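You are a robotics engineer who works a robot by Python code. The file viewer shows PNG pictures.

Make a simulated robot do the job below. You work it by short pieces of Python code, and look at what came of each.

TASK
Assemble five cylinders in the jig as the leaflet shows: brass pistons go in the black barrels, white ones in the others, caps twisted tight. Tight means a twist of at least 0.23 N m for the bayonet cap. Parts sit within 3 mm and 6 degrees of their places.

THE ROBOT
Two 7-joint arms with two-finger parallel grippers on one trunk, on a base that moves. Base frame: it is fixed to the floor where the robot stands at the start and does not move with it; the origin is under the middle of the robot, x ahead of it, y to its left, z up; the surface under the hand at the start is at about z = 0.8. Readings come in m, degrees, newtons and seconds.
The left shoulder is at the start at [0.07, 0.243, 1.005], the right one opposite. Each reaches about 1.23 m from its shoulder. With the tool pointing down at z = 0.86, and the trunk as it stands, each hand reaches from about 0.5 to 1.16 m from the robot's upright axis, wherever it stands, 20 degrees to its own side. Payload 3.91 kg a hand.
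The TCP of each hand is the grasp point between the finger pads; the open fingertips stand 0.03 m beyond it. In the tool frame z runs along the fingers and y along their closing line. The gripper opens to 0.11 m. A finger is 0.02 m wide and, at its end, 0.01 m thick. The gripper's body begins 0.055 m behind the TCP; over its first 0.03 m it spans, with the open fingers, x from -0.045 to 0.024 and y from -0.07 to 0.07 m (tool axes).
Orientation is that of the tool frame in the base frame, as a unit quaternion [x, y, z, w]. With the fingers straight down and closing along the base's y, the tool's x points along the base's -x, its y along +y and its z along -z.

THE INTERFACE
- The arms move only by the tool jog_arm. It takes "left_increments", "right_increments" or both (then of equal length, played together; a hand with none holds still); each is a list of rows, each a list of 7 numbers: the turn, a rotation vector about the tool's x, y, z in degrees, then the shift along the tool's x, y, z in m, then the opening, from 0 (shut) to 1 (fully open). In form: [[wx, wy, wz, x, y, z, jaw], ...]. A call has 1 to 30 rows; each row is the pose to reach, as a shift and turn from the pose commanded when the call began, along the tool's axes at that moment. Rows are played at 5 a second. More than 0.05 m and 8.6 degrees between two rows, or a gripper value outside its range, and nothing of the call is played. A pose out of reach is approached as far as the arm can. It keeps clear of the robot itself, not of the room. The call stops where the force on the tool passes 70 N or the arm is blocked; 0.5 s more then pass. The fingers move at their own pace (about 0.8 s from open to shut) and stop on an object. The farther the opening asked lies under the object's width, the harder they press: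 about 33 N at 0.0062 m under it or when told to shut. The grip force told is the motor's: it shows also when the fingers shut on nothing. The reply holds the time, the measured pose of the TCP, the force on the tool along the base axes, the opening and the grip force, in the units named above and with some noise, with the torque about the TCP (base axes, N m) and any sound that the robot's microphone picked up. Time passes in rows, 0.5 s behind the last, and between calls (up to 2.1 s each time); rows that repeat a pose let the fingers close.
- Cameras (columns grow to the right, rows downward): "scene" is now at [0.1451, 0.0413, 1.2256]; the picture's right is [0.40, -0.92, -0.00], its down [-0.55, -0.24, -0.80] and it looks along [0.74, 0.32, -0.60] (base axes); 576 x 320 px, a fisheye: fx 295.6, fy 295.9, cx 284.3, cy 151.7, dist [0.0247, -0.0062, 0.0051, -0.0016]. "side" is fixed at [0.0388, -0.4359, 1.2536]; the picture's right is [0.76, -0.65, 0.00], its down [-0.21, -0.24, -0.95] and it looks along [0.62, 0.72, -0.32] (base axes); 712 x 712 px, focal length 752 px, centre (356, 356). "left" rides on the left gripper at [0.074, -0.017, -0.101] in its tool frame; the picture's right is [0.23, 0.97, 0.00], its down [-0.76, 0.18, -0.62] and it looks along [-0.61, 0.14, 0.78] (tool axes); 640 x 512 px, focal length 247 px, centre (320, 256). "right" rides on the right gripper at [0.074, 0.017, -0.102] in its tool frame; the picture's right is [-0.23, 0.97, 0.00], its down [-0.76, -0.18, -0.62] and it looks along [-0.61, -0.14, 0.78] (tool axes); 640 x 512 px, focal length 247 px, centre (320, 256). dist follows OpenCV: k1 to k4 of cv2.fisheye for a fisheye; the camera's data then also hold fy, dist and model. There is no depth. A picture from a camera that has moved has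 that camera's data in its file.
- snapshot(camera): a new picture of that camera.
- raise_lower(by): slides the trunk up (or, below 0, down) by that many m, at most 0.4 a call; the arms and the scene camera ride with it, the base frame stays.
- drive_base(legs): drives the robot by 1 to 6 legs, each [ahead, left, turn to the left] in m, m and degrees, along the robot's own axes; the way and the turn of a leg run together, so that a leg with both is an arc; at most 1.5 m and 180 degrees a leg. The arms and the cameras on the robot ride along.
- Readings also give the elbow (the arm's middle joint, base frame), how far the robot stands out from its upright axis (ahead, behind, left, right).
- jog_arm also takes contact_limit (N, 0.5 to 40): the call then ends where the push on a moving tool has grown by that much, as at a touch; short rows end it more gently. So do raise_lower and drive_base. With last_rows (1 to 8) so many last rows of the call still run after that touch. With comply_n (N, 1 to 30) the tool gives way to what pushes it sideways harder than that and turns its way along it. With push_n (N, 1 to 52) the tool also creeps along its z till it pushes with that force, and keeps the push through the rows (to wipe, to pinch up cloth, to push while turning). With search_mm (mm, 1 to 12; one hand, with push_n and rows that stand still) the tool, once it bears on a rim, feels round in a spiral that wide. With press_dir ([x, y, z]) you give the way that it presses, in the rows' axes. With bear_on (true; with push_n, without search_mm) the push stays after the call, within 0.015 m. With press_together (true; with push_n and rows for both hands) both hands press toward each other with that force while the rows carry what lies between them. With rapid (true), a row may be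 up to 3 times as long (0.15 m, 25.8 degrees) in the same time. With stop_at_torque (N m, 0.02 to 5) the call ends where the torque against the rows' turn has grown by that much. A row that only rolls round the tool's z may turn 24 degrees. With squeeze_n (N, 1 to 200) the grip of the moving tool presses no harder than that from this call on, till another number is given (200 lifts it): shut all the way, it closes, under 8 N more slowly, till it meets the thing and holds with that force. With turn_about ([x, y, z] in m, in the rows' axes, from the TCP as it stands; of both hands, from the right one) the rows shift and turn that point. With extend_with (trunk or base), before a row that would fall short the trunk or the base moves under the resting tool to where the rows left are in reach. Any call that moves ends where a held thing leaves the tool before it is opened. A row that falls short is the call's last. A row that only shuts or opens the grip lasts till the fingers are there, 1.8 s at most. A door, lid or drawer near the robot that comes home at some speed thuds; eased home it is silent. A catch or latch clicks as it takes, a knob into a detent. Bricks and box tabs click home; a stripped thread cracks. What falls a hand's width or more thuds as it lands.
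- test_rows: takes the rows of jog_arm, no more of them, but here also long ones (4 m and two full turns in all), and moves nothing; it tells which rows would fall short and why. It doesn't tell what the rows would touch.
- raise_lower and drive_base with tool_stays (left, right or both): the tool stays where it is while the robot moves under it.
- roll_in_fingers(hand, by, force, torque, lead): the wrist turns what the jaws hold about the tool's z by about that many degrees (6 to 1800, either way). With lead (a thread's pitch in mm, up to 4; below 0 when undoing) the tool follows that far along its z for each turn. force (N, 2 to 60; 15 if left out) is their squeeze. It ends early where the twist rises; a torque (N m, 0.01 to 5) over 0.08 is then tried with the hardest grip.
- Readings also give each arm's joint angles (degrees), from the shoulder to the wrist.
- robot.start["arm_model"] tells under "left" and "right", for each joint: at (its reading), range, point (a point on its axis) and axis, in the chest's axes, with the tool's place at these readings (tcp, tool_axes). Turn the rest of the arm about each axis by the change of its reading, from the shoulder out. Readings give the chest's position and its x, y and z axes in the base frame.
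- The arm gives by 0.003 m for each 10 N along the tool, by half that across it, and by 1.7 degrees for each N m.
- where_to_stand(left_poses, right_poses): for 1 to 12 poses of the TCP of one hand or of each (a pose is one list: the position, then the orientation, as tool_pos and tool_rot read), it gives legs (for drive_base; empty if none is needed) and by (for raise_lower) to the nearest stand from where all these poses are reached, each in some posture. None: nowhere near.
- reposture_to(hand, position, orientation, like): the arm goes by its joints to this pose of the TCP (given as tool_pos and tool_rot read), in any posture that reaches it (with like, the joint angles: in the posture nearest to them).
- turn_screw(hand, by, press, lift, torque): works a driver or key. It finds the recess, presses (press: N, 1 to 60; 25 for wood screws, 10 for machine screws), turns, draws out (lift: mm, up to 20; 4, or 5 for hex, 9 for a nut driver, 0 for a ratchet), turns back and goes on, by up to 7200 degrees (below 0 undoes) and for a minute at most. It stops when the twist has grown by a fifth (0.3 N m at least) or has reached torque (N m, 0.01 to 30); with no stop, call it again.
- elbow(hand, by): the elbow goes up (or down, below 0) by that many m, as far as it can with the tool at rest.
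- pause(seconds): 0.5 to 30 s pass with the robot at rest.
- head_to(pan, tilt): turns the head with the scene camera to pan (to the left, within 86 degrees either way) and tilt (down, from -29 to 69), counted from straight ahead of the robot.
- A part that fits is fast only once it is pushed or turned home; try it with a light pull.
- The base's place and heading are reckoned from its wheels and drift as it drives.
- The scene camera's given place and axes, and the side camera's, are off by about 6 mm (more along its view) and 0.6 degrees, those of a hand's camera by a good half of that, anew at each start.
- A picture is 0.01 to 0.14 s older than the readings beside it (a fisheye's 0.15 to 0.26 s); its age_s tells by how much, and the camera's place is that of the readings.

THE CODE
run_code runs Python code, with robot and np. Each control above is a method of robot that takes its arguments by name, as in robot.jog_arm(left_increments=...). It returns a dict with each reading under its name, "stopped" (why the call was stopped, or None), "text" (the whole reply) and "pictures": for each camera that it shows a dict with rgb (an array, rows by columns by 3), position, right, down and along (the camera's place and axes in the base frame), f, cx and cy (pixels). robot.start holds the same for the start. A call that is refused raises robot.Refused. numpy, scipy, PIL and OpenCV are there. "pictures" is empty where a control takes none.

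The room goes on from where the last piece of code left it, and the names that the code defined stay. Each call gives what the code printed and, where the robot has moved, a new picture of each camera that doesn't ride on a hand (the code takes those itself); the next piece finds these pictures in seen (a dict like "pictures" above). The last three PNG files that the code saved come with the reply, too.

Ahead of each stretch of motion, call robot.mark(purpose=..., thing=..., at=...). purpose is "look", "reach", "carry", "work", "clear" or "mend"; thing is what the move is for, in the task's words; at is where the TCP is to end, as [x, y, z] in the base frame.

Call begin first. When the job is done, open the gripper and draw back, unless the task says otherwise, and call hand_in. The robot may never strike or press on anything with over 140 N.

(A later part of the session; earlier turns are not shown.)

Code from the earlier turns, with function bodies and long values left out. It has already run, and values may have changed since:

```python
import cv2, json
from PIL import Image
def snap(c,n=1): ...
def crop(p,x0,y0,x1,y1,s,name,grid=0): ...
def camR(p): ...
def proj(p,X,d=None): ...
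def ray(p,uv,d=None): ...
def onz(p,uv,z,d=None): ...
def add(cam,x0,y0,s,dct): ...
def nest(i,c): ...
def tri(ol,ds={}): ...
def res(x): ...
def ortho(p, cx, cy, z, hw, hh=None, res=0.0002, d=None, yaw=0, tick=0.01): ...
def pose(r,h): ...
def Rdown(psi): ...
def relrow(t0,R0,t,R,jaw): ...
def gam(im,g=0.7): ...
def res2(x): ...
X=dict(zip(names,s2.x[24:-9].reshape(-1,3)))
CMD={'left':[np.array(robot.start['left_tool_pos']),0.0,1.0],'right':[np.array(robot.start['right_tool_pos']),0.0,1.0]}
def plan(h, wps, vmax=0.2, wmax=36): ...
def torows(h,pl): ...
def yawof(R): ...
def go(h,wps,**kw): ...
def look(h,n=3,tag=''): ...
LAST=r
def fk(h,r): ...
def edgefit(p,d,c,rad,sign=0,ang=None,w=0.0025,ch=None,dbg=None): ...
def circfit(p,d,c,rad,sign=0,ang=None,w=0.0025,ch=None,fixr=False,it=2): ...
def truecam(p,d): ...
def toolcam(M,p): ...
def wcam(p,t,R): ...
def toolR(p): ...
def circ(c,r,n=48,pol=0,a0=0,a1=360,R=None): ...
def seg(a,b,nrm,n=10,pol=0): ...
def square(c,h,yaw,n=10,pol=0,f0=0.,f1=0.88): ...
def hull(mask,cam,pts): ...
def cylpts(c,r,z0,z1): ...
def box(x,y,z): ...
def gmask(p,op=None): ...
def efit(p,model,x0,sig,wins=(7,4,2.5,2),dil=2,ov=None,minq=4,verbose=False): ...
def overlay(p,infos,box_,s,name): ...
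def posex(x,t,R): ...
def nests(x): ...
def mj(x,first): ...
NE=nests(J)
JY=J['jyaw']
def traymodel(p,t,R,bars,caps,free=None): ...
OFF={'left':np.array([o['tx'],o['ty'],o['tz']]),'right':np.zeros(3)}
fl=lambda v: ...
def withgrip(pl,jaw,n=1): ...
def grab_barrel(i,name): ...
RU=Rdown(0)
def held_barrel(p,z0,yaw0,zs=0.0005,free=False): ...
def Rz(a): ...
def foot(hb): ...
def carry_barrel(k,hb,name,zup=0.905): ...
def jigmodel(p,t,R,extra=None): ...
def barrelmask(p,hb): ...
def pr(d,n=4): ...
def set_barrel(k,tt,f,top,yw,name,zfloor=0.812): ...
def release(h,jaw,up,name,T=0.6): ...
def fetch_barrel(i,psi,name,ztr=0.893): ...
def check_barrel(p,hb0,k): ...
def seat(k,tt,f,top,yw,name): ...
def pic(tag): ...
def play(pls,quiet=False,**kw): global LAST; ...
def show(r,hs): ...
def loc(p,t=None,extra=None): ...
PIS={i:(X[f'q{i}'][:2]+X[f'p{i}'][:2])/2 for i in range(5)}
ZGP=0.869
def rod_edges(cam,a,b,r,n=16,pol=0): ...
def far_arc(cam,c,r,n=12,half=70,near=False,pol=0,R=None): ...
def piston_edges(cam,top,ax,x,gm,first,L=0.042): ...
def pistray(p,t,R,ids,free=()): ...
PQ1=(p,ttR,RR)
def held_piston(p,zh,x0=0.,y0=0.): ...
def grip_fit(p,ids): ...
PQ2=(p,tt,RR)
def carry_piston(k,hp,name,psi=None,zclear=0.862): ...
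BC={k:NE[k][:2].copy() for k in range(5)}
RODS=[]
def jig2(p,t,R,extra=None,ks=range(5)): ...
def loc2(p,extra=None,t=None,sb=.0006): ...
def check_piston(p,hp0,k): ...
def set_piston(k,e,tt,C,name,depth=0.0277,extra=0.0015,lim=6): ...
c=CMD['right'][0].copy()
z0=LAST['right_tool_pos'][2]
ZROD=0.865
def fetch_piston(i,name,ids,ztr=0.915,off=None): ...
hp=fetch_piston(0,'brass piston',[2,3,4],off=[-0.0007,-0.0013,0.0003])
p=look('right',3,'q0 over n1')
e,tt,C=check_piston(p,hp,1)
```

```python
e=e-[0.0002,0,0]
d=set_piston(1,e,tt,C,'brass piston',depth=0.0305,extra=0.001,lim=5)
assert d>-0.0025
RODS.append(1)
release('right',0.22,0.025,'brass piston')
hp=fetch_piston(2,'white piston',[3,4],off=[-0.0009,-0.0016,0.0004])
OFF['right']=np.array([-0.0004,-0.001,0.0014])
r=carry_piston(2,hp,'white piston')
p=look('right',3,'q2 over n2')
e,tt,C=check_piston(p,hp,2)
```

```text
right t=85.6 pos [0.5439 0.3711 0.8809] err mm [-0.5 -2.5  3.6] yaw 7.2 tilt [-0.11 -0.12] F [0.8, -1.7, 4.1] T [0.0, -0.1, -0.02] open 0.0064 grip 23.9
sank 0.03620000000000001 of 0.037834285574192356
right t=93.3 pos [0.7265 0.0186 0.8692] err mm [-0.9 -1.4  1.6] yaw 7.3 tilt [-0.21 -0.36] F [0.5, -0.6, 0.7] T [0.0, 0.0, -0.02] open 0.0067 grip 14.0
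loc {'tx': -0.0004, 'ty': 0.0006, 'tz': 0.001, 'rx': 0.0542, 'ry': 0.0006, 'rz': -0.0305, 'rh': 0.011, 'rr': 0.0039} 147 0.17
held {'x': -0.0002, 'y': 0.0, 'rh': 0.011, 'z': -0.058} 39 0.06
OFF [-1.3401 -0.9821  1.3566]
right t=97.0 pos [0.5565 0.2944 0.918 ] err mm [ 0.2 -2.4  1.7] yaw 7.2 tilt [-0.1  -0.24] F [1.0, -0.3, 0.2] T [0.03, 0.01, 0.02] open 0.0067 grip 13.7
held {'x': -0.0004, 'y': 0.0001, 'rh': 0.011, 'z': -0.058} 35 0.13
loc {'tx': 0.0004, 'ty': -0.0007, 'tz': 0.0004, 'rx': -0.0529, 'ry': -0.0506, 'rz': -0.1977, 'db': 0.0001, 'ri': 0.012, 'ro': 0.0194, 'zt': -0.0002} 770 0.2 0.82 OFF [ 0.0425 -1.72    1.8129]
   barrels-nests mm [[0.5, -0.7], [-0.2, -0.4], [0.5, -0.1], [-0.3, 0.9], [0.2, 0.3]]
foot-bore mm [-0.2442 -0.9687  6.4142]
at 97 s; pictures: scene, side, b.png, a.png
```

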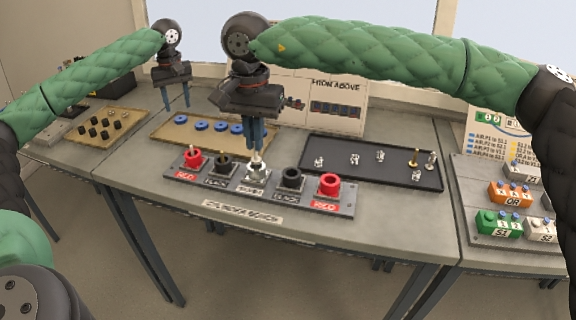

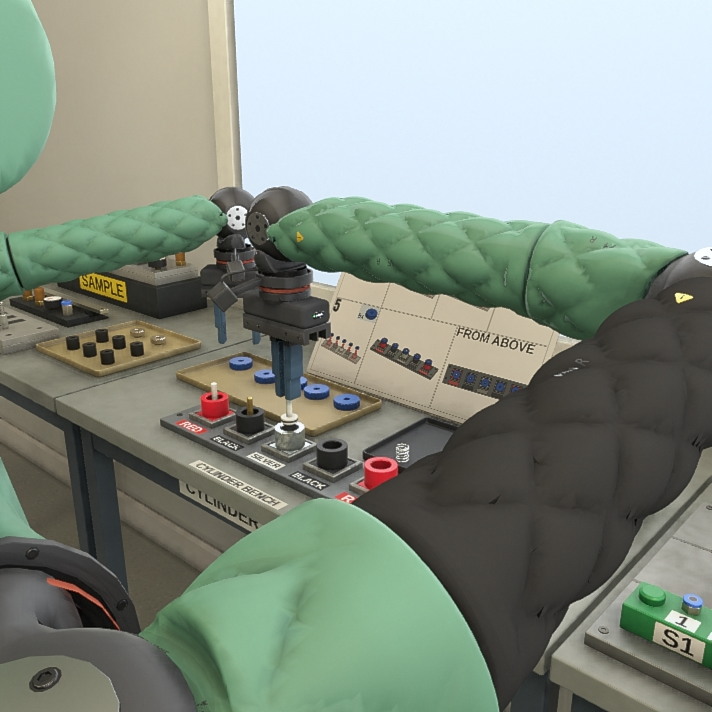

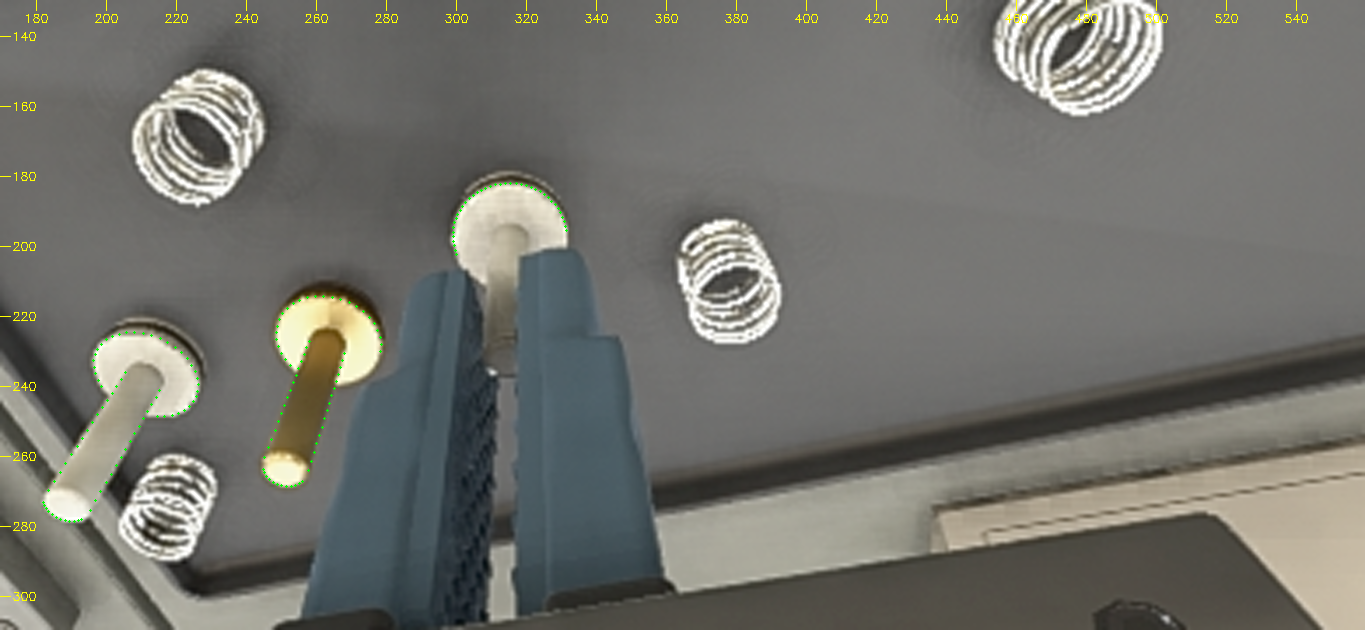

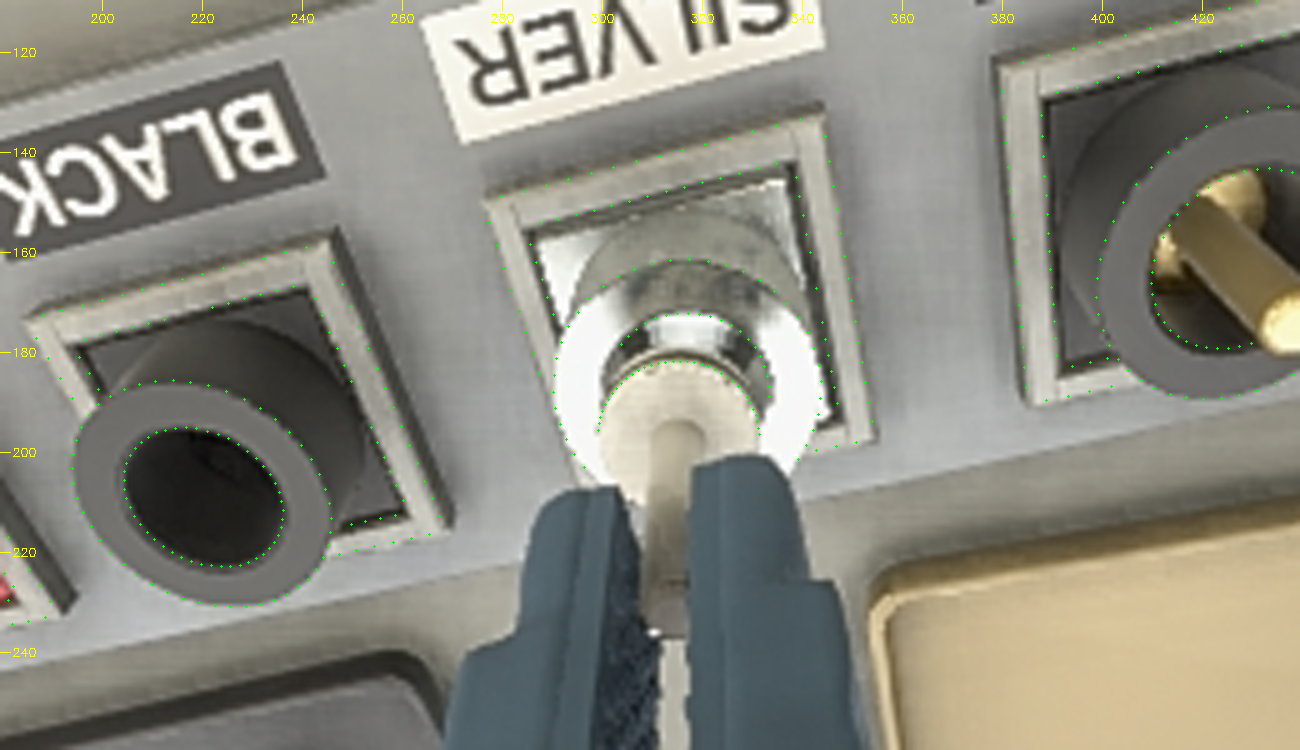

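```python
d=set_piston(2,e,tt,C,'white piston',depth=0.030,extra=0.001,lim=5)
assert d>-0.0025
RODS.append(2)
release('right',0.22,0.025,'white piston')
hp=fetch_piston(3,'brass piston',[4],off=[-0.0012,-0.0012,0.0012])
OFF['right']=np.array([-0.0002,-0.0014,0.0018])
BC[3]=NE[3][:2]+[-0.0003,0.0008]; BC[4]=NE[4][:2]+[0.0002,0.0003]
r=carry_piston(3,hp,'brass piston')
p=look('right',3,'q3 over n3')
e,tt,C=check_piston(p,hp,3)
```

```text
right t=99.2 pos [0.5556 0.2968 0.8811] err mm [-1.  -1.   2.3] yaw 7.2 tilt [-0.1  -0.24] F [0.0, 0.4, 2.9] T [0.08, -0.04, -0.04] open 0.0067 grip 14.0
sank 0.036900000000000044 of 0.0364141624674896
right t=106.0 pos [ 0.7448 -0.0228  0.8683] err mm [-1.6 -1.7  1.5] yaw 7.3 tilt [-0.1  -0.24] F [-0.4, 0.4, 1.2] T [0.0, -0.01, -0.02] open 0.0065 grip 22.6
loc {'tx': -0.0006, 'ty': -0.0002, 'tz': -0.0011, 'rx': 0.0286, 'ry': -0.0086, 'rz': -0.007, 'rh': 0.0111, 'rr': 0.0039} 77 0.18
held {'x': 0.0001, 'y': 0.0002, 'rh': 0.011, 'z': -0.0559} 37 0.14
OFF [-1.8449 -1.377   0.0952]
right t=109.5 pos [0.5653 0.2177 0.9142] err mm [-0.5 -1.9  0.4] yaw 7.3 tilt [-0.21 -0.24] F [-0.2, -0.4, 0.4] T [0.0, -0.01, 0.0] open 0.0065 grip 22.4
held {'x': 0.0001, 'y': 0.0002, 'rh': 0.011, 'z': -0.0559} 37 0.11
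loc {'tx': -0.0001, 'ty': 0.0005, 'tz': -0.0002, 'rx': -0.0237, 'ry': 0.0016, 'rz': -0.2382, 'db': 0.0001, 'ri': 0.012, 'ro': 0.0194, 'zt': -0.0001} 628 0.25 0.79 OFF [-0.2653 -0.918   1.6104]
   barrels-nests mm [[-0.0, -0.3], [-0.3, -0.8], [0.7, -0.2], [-0.7, 0.8], [0.3, 0.2]]
foot-bore mm [ 0.5025 -0.6505  5.8102]
at 110 s; pictures: scene, side, b.png, a.png
```

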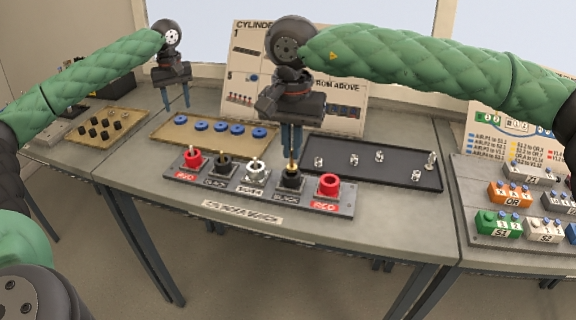

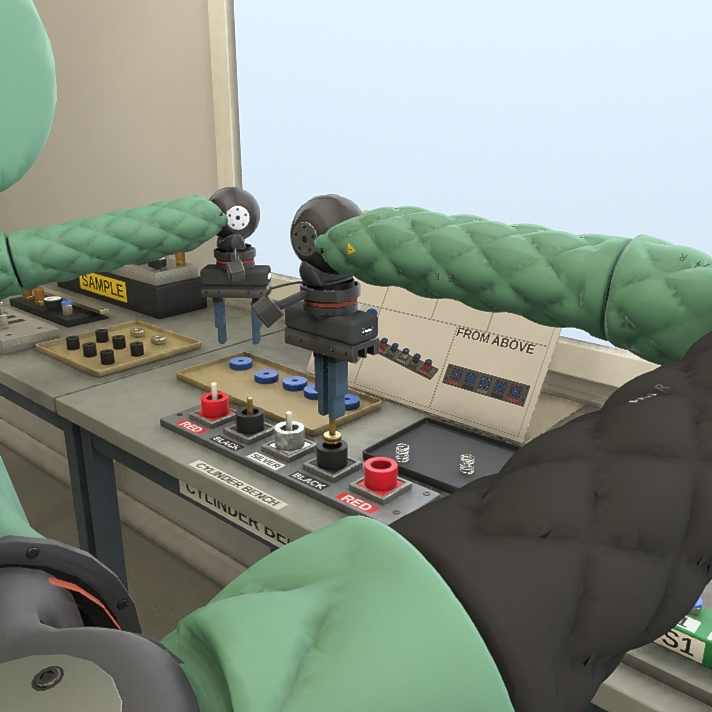

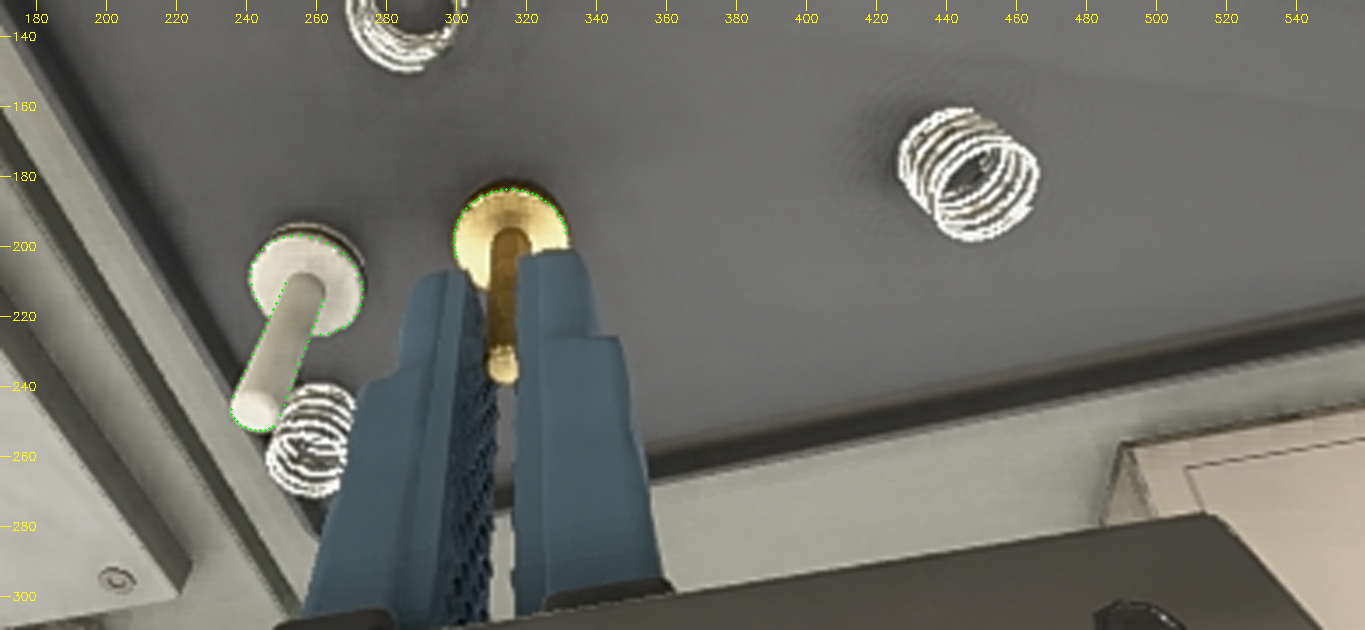

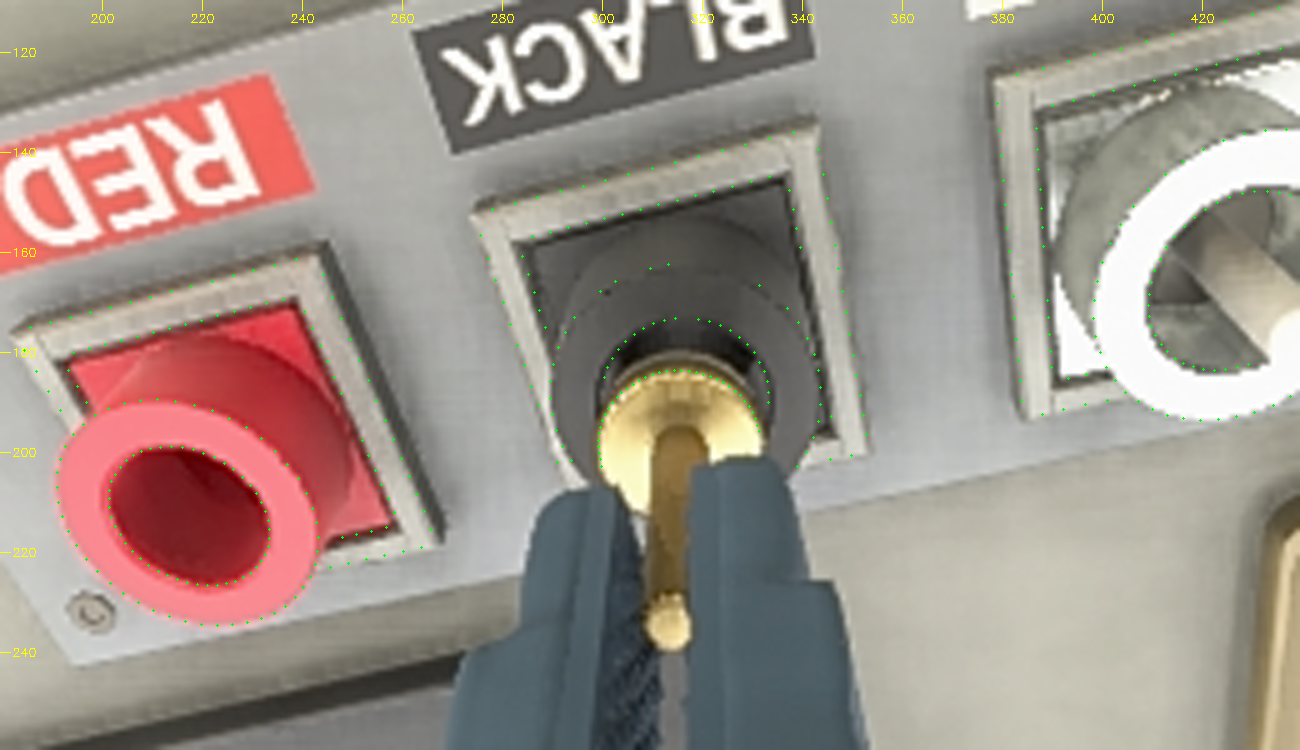

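```python
d=set_piston(3,e-[0.0001,0,0],tt,C,'brass piston',depth=0.0298,extra=0.001,lim=5)
assert d>-0.0025
RODS.append(3)
release('right',0.22,0.025,'brass piston')
OFF['right']=np.array([-0.0015,-0.0013,0.0008])
tg=np.r_[PIS[4],ZGP-0.001]-OFF['right']
robot.mark(purpose='reach',thing='white piston',at=fl(tg))
pl_=plan('right',[dict(z=0.915,T=0.5),dict(p=[tg[0],tg[1],0.915],ov=0.9),dict(p=tg,ov=0.3,T=1.0)])
r=play({'right':withgrip(pl_,0.0)},squeeze_n=14)
assert 0.005<r['right_opening']<0.0095
p=look('right',3,'q4 held'); hp,i2=held_piston(p,-0.057); hp['z']=-0.057; print(pr(hp))
OFF['right']=np.array([-0.0002,-0.0012,0.0016])
r=carry_piston(4,hp,'white piston',zclear=0.858)
p=look('right',3,'q4 over n4')
e,tt,C=check_piston(p,hp,4)
```

```text
right t=111.9 pos [0.5652 0.219  0.8804] err mm [-0.2 -1.3  3.2] yaw 7.3 tilt [-0.21 -0.24] F [-0.8, 1.2, 3.7] T [0.1, 0.04, 0.02] open 0.0065 grip 22.7
sank 0.03380000000000005 of 0.03561022163230427
right t=119.6 pos [ 0.75   -0.0638  0.8696] err mm [-1.1 -0.9  2.4] yaw 7.2 tilt [-0.1  -0.24] F [-0.7, -1.2, 0.2] T [-0.01, -0.01, -0.04] open 0.007 grip 15.0
{'x': -0.0005, 'y': -0.0001, 'rh': 0.011, 'z': -0.057}
right t=122.9 pos [0.5754 0.1407 0.9169] err mm [-1.  -1.7  1.8] yaw 7.1 tilt [-0.1  -0.24] F [0.8, 0.3, -0.5] T [-0.03, -0.01, -0.01] open 0.007 grip 14.0
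held {'x': -0.0007, 'y': 0.0, 'rh': 0.011, 'z': -0.057} 39 0.1
loc {'tx': -0.0001, 'ty': -0.0006, 'tz': 0.0004, 'rx': 0.0048, 'ry': 0.0327, 'rz': -0.2117, 'db': 0.0, 'ri': 0.0122, 'ro': 0.0194, 'zt': -0.0} 477 0.28 0.69 OFF [-0.2845 -1.8187  2.0407]
   barrels-nests mm [[-0.0, -0.3], [-0.6, -0.2], [0.5, -0.4], [-0.2, 0.4], [0.1, 0.5]]
foot-bore mm [-0.4964 -1.4977  6.4439]
at 123 s; pictures: scene, side, a.png
```

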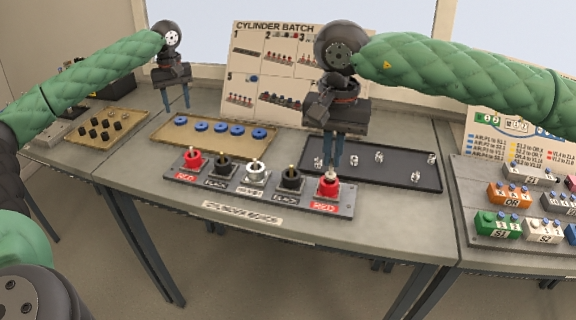

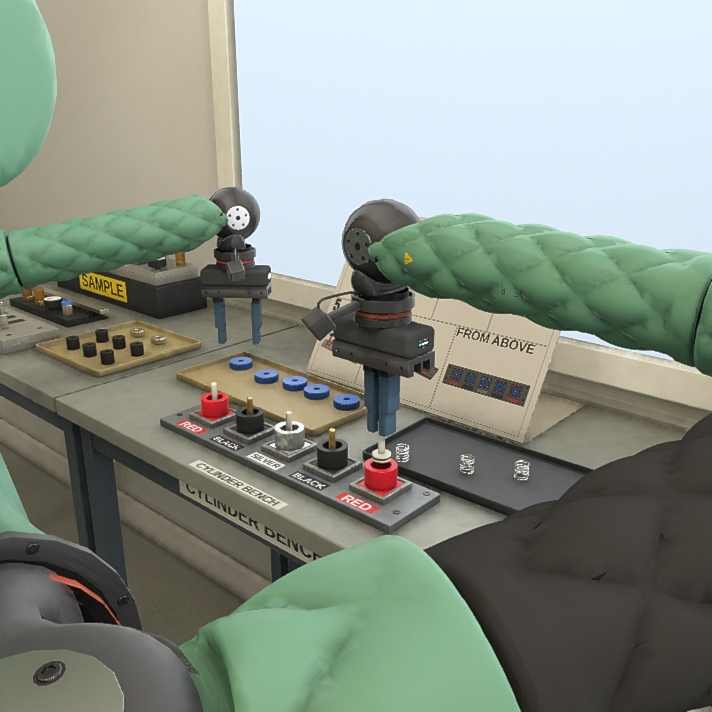

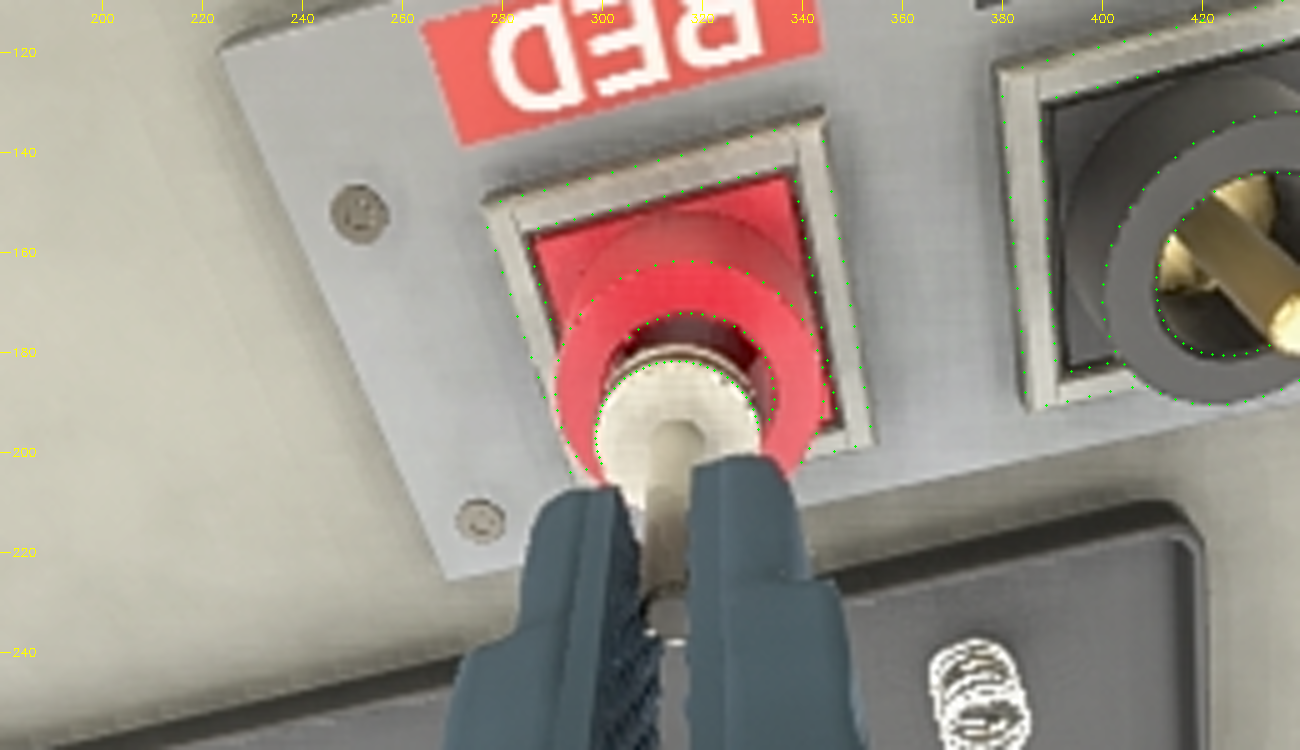

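```python
d=set_piston(4,e,tt,C,'white piston',depth=0.0298,extra=0.001,lim=5)
assert d>-0.0025
RODS.append(4)
release('right',0.28,0.025,'white piston')
views=[(PQ1[0],PQ1[1],PQ1[2]),(PQ2[0],PQ2[1],PQ2[2])]+[(pic(f'q{i} held'),pic(f'q{i} held')['tt'],pic(f'q{i} held')['RR']) for i in (2,3)]
SPR={i:X[f'r{i}'][:2].copy() for i in range(5)}
rows=[]
for (q,t_,R_) in views:
    c=wcam(q,t_,R_); row=[]
    for i in range(5):
        uv=proj(c,np.r_[SPR[i],0.814])[0]; x0,y0=int(uv[0])-35,int(uv[1])-35
        im=np.pad(q['rgb'],((400,400),(400,400),(0,0)))[y0+400:y0+470,x0+400:x0+470] if -400<x0<900 and -400<y0<800 else np.zeros((70,70,3),np.uint8)
        im=cv2.resize(im,None,fx=4.5,fy=4.5,interpolation=cv2.INTER_CUBIC)
        for z,col in ((0.8035,(255,0,0)),(0.8244,(0,200,0))):
            for w in proj(c,circ(np.r_[SPR[i],z],.009,24)[:,:3]): cv2.circle(im,tuple(int(v) for v in (w-[x0,y0])*4.5),1,col,-1)
        row.append(im)
    rows.append(np.hstack(row))
Image.fromarray(np.vstack(rows)).save('a.png')
```

```text
right t=125.2 pos [0.5767 0.1417 0.8811] err mm [-0.2 -2.2  3.2] yaw 7.2 tilt [-0.1  -0.24] F [0.0, -0.7, 3.0] T [-0.03, -0.04, 0.0] open 0.007 grip 14.5
sank 0.035800000000000054 of 0.03624389289449465
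at 127 s; pictures: scene, side, a.png
```

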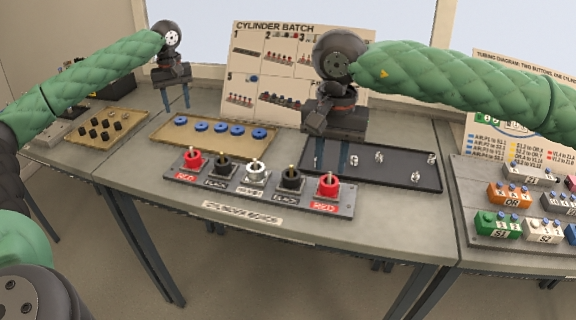

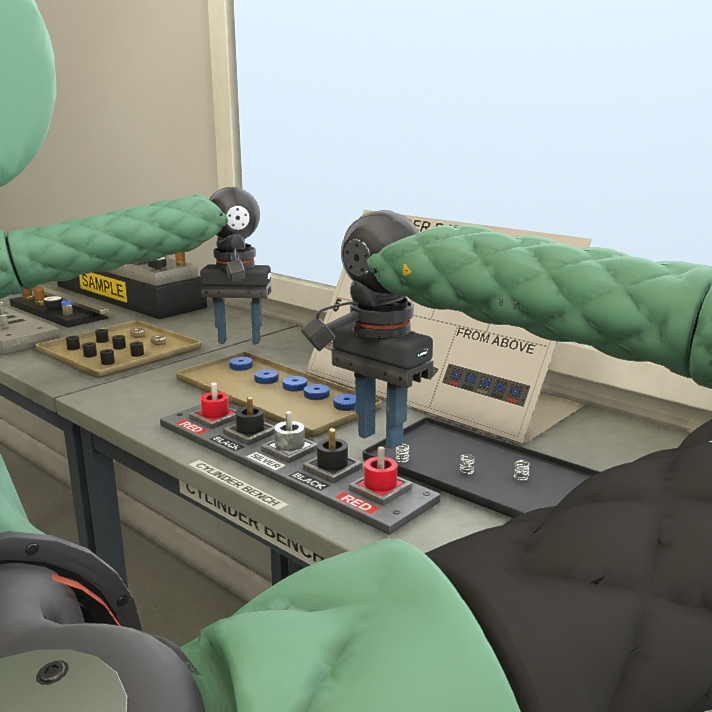

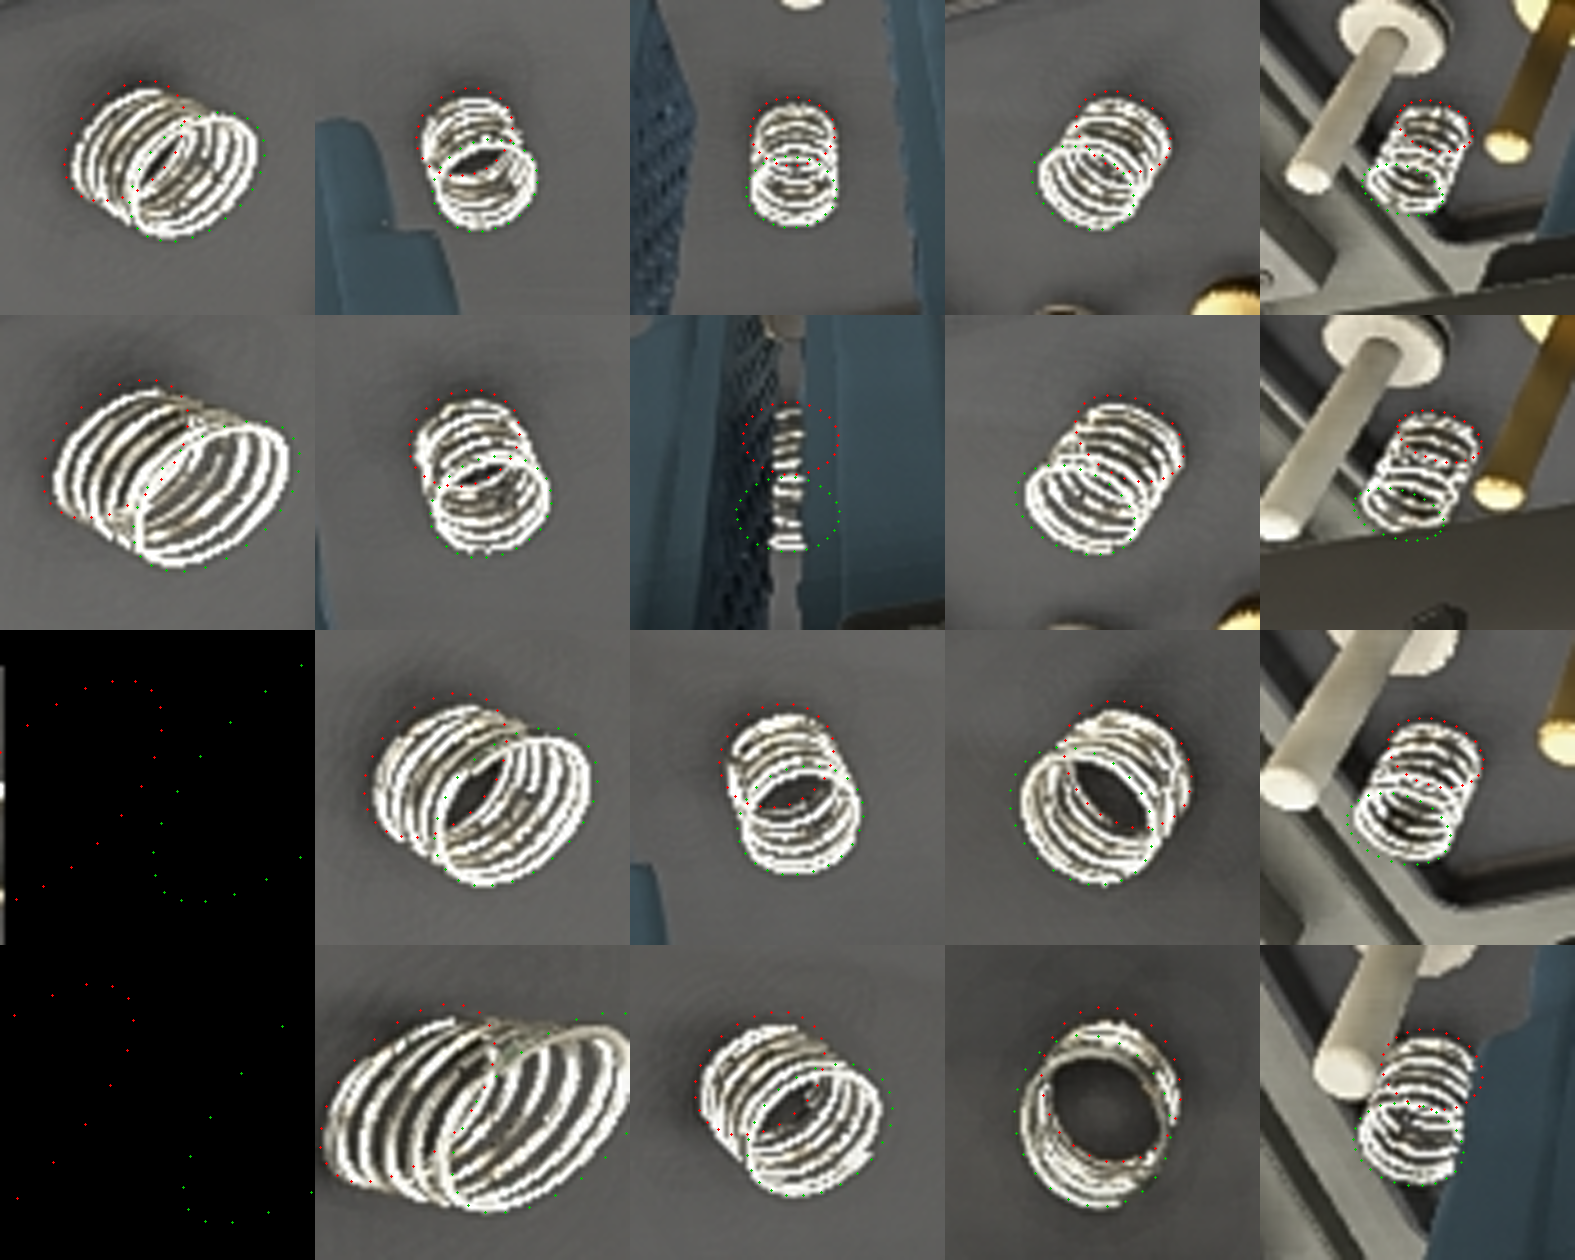

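```python
ZGS=0.8462
def fetch_spring(i,psi=None,ztr=0.912,off=(-0.0011,-0.0015,0.0012),sq=7):
    OFF['right']=np.array(off); psi=JY if psi is None else psi
    tg=np.r_[SPR[i],ZGS]-OFF['right']
    robot.mark(purpose='reach',thing='spring',at=fl(tg))
    pl_=plan('right',[dict(z=ztr,T=0.5),dict(p=[tg[0],tg[1],ztr],psi=psi,ov=0.9),dict(p=tg,ov=0.45,T=1.2)])
    r=play({'right':withgrip(pl_,0.0)},squeeze_n=sq)
    p=look('right',3,f'r{i} held'); return p
def spring_overlay(p,name,hs=None):
    cam=wcam(p,np.zeros(3),RU); im=crop(gam(p['rgb'],.9),260,160,370,260,8,None,10)
    hs=hs or dict(x=0,y=0)
    for z,col in ((0.8040-ZGS,(255,0,0)),(0.8244-ZGS,(0,200,0))):
        for w in proj(cam,circ([hs['x'],hs['y'],z],.0086,36)[:,:3]): cv2.circle(im,tuple(int(v) for v in (w-[260,160])*8),2,col,-1)
    Image.fromarray(im).save(name)
p=fetch_spring(0,ztr=0.906)
spring_overlay(p,'a.png')
```

```text
right t=130.4 pos [0.6597 0.1891 0.8471] err mm [ 0.1 -2.5  2.1] yaw 7.3 tilt [-0.21 -0.24] F [-0.5, -0.2, 0.3] T [0.01, 0.03, 0.0] open 0.0168 grip 9.3
at 130 s; pictures: scene, side, a.png
```

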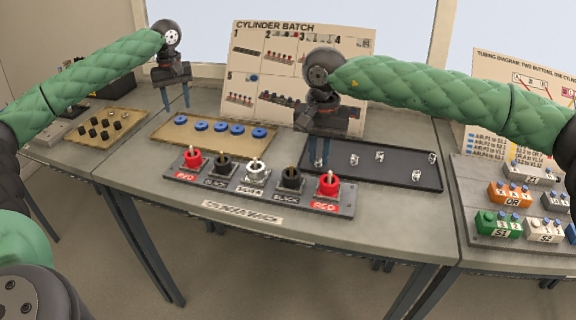

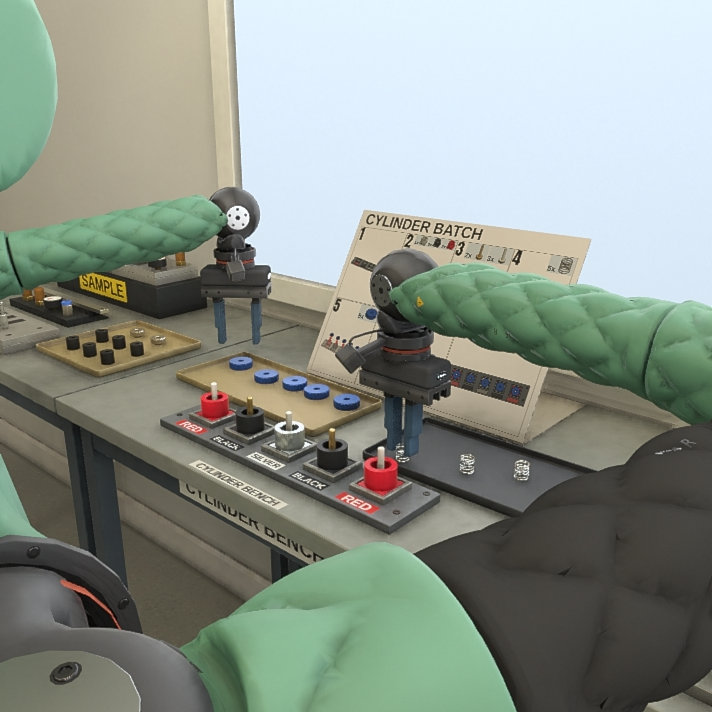

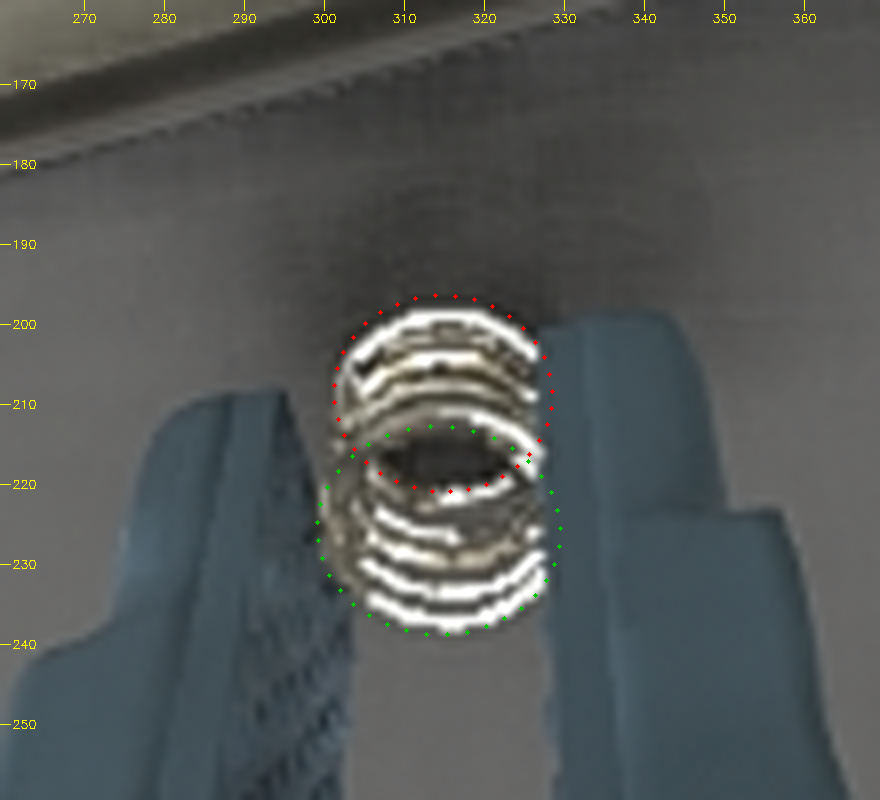

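```python
def carry_spring(k,psi=None,hs=(0,0)):
    OFF['right']=np.array([-0.0002,-0.0013,0.0016]); psi=JY if psi is None else psi
    tg=np.r_[BC[k]-(Rz(psi)@[hs[0],hs[1],0])[:2],0.9125]-OFF['right']; zup=0.922
    robot.mark(purpose='carry',thing='spring',at=fl(tg-[0,0,0.034]))
    r=go('right',[dict(z=zup,T=1.0),dict(p=[tg[0],tg[1],zup],psi=psi,ov=0.35),dict(p=tg,ov=0.8,T=0.7)])
    p=look('right',3,f'spring over n{k}')
    cam=wcam(p,np.zeros(3),RU)
    tt,RR,C,i1=loc2(p,lambda m:hull(m,cam,cylpts([0,0],.0095,-.044,-.02)))
    f=tt+RR@RU.T@[hs[0],hs[1],-0.042]; e=f-np.r_[C[k],ZROD]; print('spring foot - rod top mm',e*1000)
    spring_overlay(p,'a.png',dict(x=hs[0],y=hs[1]))
    return e,tt,C
e,tt,C=carry_spring(0)
```

```text
right t=133.9 pos [0.5343 0.45   0.912 ] err mm [-1.6 -1.5  1.1] yaw 7.3 tilt [-0.21 -0.24] F [0.5, -0.1, 0.5] T [-0.02, -0.01, -0.01] open 0.0167 grip 9.4
loc {'tx': -0.0001, 'ty': 0.0002, 'tz': -0.0011, 'rx': 0.0641, 'ry': -0.0218, 'rz': -0.2276, 'db': 0.0001, 'ri': 0.0122, 'ro': 0.0194, 'zt': -0.0001} 595 0.27 0.78 OFF [-0.2578 -1.1182  0.4564]
   barrels-nests mm [[0.4, -0.9], [-0.4, -0.2], [0.5, 0.2], [-0.2, 0.8], [0.4, 1.1]]
spring foot - rod top mm [-0.6494  0.5638  4.3572]
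at 134 s; pictures: scene, side, a.png
```

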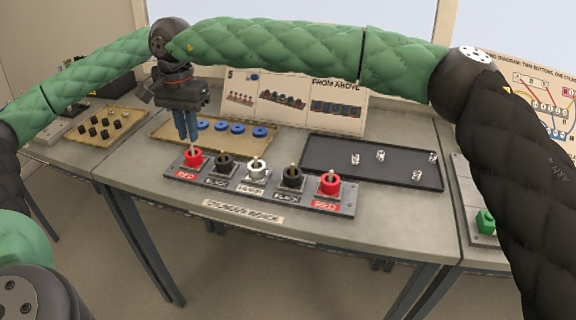

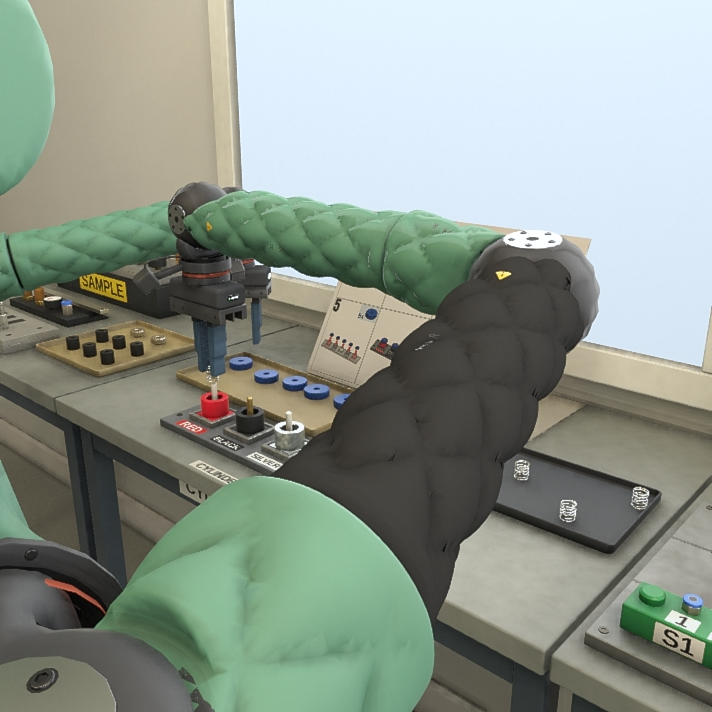

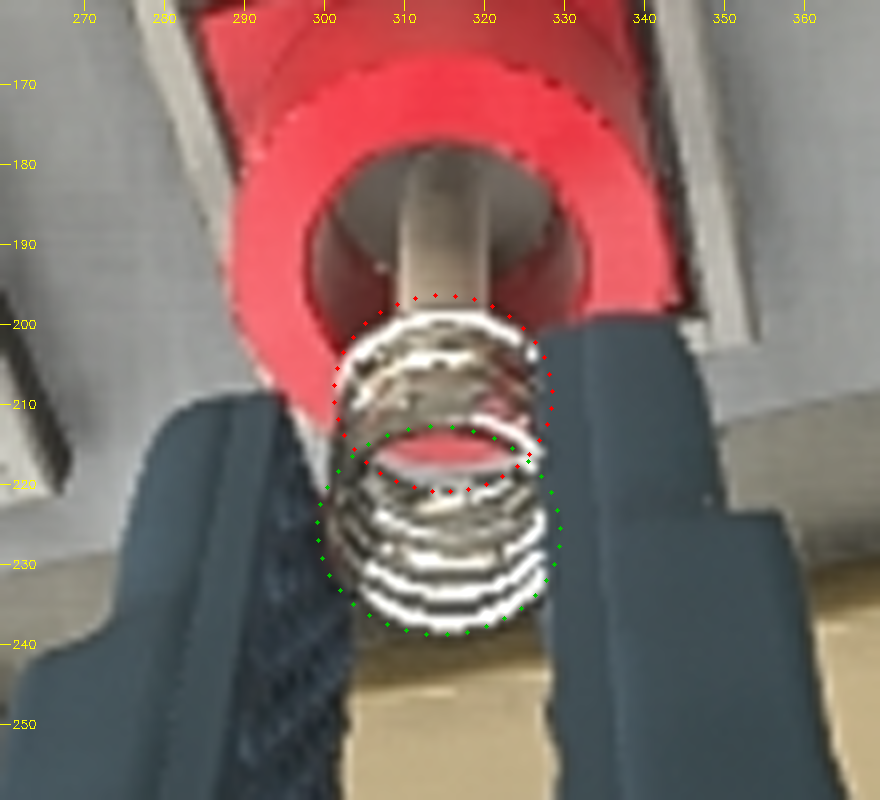

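```python
def set_spring(k,e,tt,C):
    OFF['right']=tt-CMD['right'][0]; c=CMD['right'][0]; z0=LAST['right_tool_pos'][2]; dz=tt[2]-0.8770
    tg=np.r_[c[:2]-0.8*e[:2],c[2]-dz]
    robot.mark(purpose='carry',thing='spring',at=fl(tg))
    r=go('right',[dict(p=[tg[0],tg[1],c[2]-0.002],T=0.4),dict(p=tg,T=1.6,ov=0.9)],contact_limit=4)
    s=z0-LAST['right_tool_pos'][2]; print('sank',s,'of',dz); return s-dz
d=set_spring(0,e,tt,C)
p=look('right',2,'spring0 down'); spring_overlay(p,'b.png')
assert d>-0.003
r=release('right',0.28,0.026,'spring'); show(r,['right'])
p=look('right',3,'spring0 released'); crop(gam(p['rgb'],.7),250,140,380,260,7,'a.png',20);
```

```text
right t=136.1 pos [0.5363 0.45   0.8776] err mm [-0.1 -1.   1.1] yaw 7.3 tilt [-0.21 -0.24] F [-0.7, -0.6, -0.9] T [0.01, 0.02, 0.0] open 0.0167 grip 9.6
sank 0.034399999999999986 of 0.03435635384626201
right t=137.8 pos [0.5354 0.4501 0.9025] err mm [-1.  -0.9 -0. ] yaw 7.3 tilt [-0.33 -0.25] F [-1.0, -0.2, -0.7] T [0.0, -0.03, 0.02] open 0.0307 grip 0.1
at 138 s; pictures: scene, side, b.png, a.png
```

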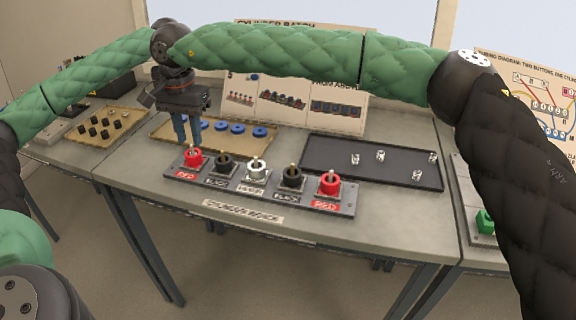

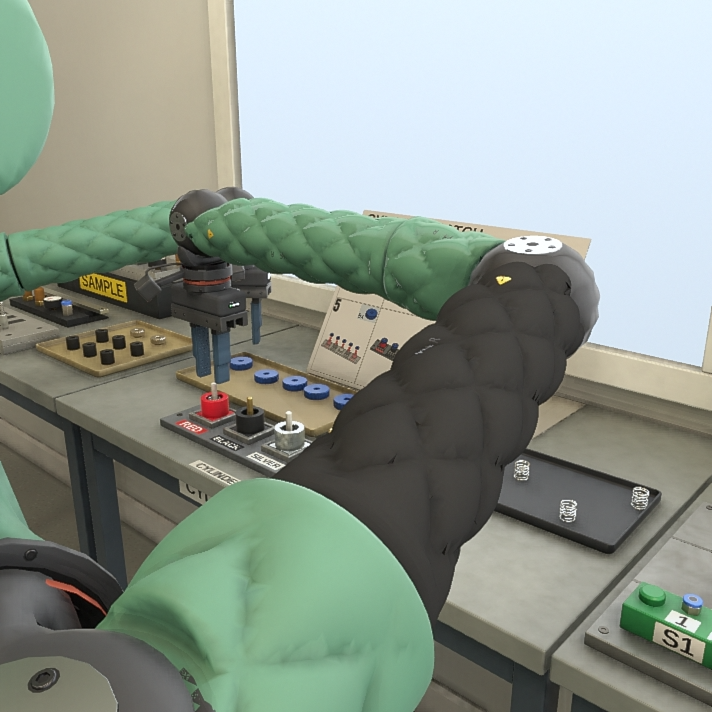

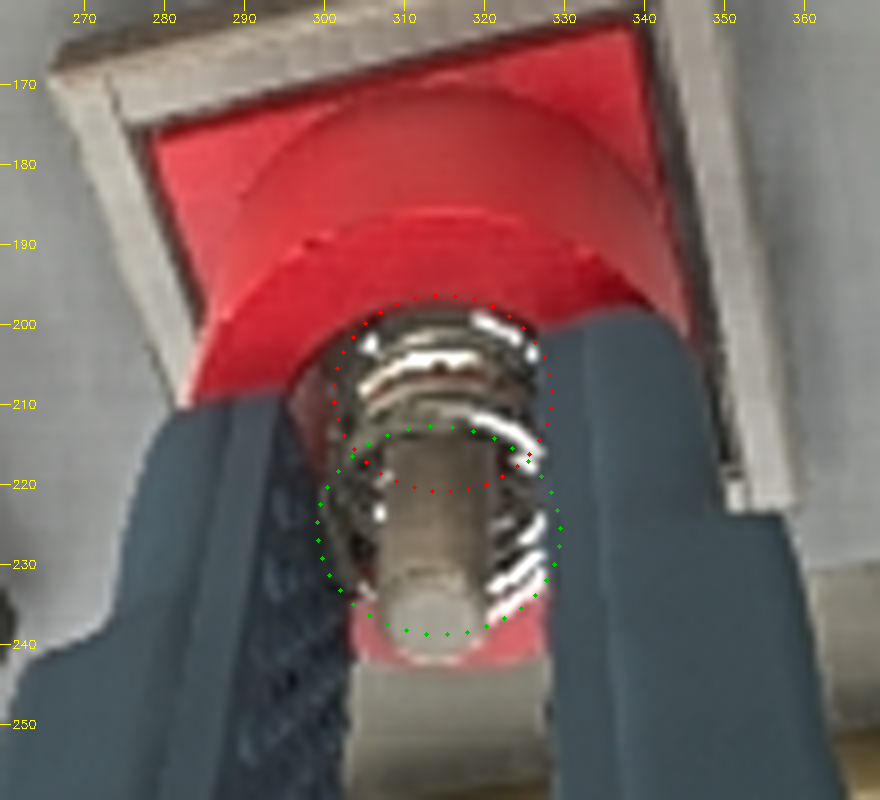

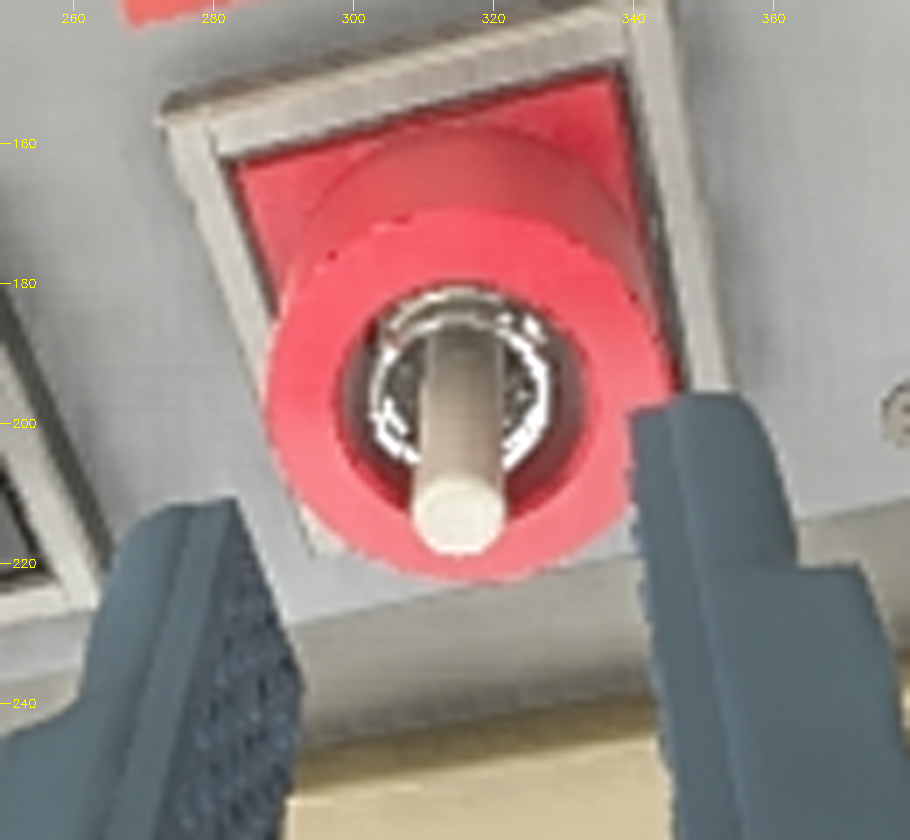

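```python
p=fetch_spring(1); spring_overlay(p,'b.png')
assert 0.015<LAST['right_opening']<0.019
e,tt,C=carry_spring(1)
```

```text
right t=143.2 pos [0.6992 0.1154 0.8464] err mm [-0.7 -0.9  1.4] yaw 7.3 tilt [ 0.01 -0.23] F [0.4, -0.3, 0.3] T [0.02, 0.02, 0.0] open 0.0167 grip 6.8
right t=146.8 pos [0.5445 0.3731 0.914 ] err mm [-0.8 -1.2  3.1] yaw 7.3 tilt [-0.11 -0.01] F [-0.1, -0.5, -0.5] T [-0.01, 0.03, 0.01] open 0.0167 grip 6.4
loc {'tx': -0.0003, 'ty': 0.0002, 'tz': 0.0002, 'rx': 0.1091, 'ry': 0.0156, 'rz': -0.1754, 'db': 0.0001, 'ri': 0.0121, 'ro': 0.0194, 'zt': -0.0} 715 0.27 0.77 OFF [-0.4669 -1.0805  1.7984]
   barrels-nests mm [[0.5, -0.4], [0.2, -0.4], [0.5, 0.2], [-0.2, 0.7], [0.5, 1.0]]
spring foot - rod top mm [-1.1783  0.481   5.6986]
at 147 s; pictures: scene, side, b.png, a.png
```

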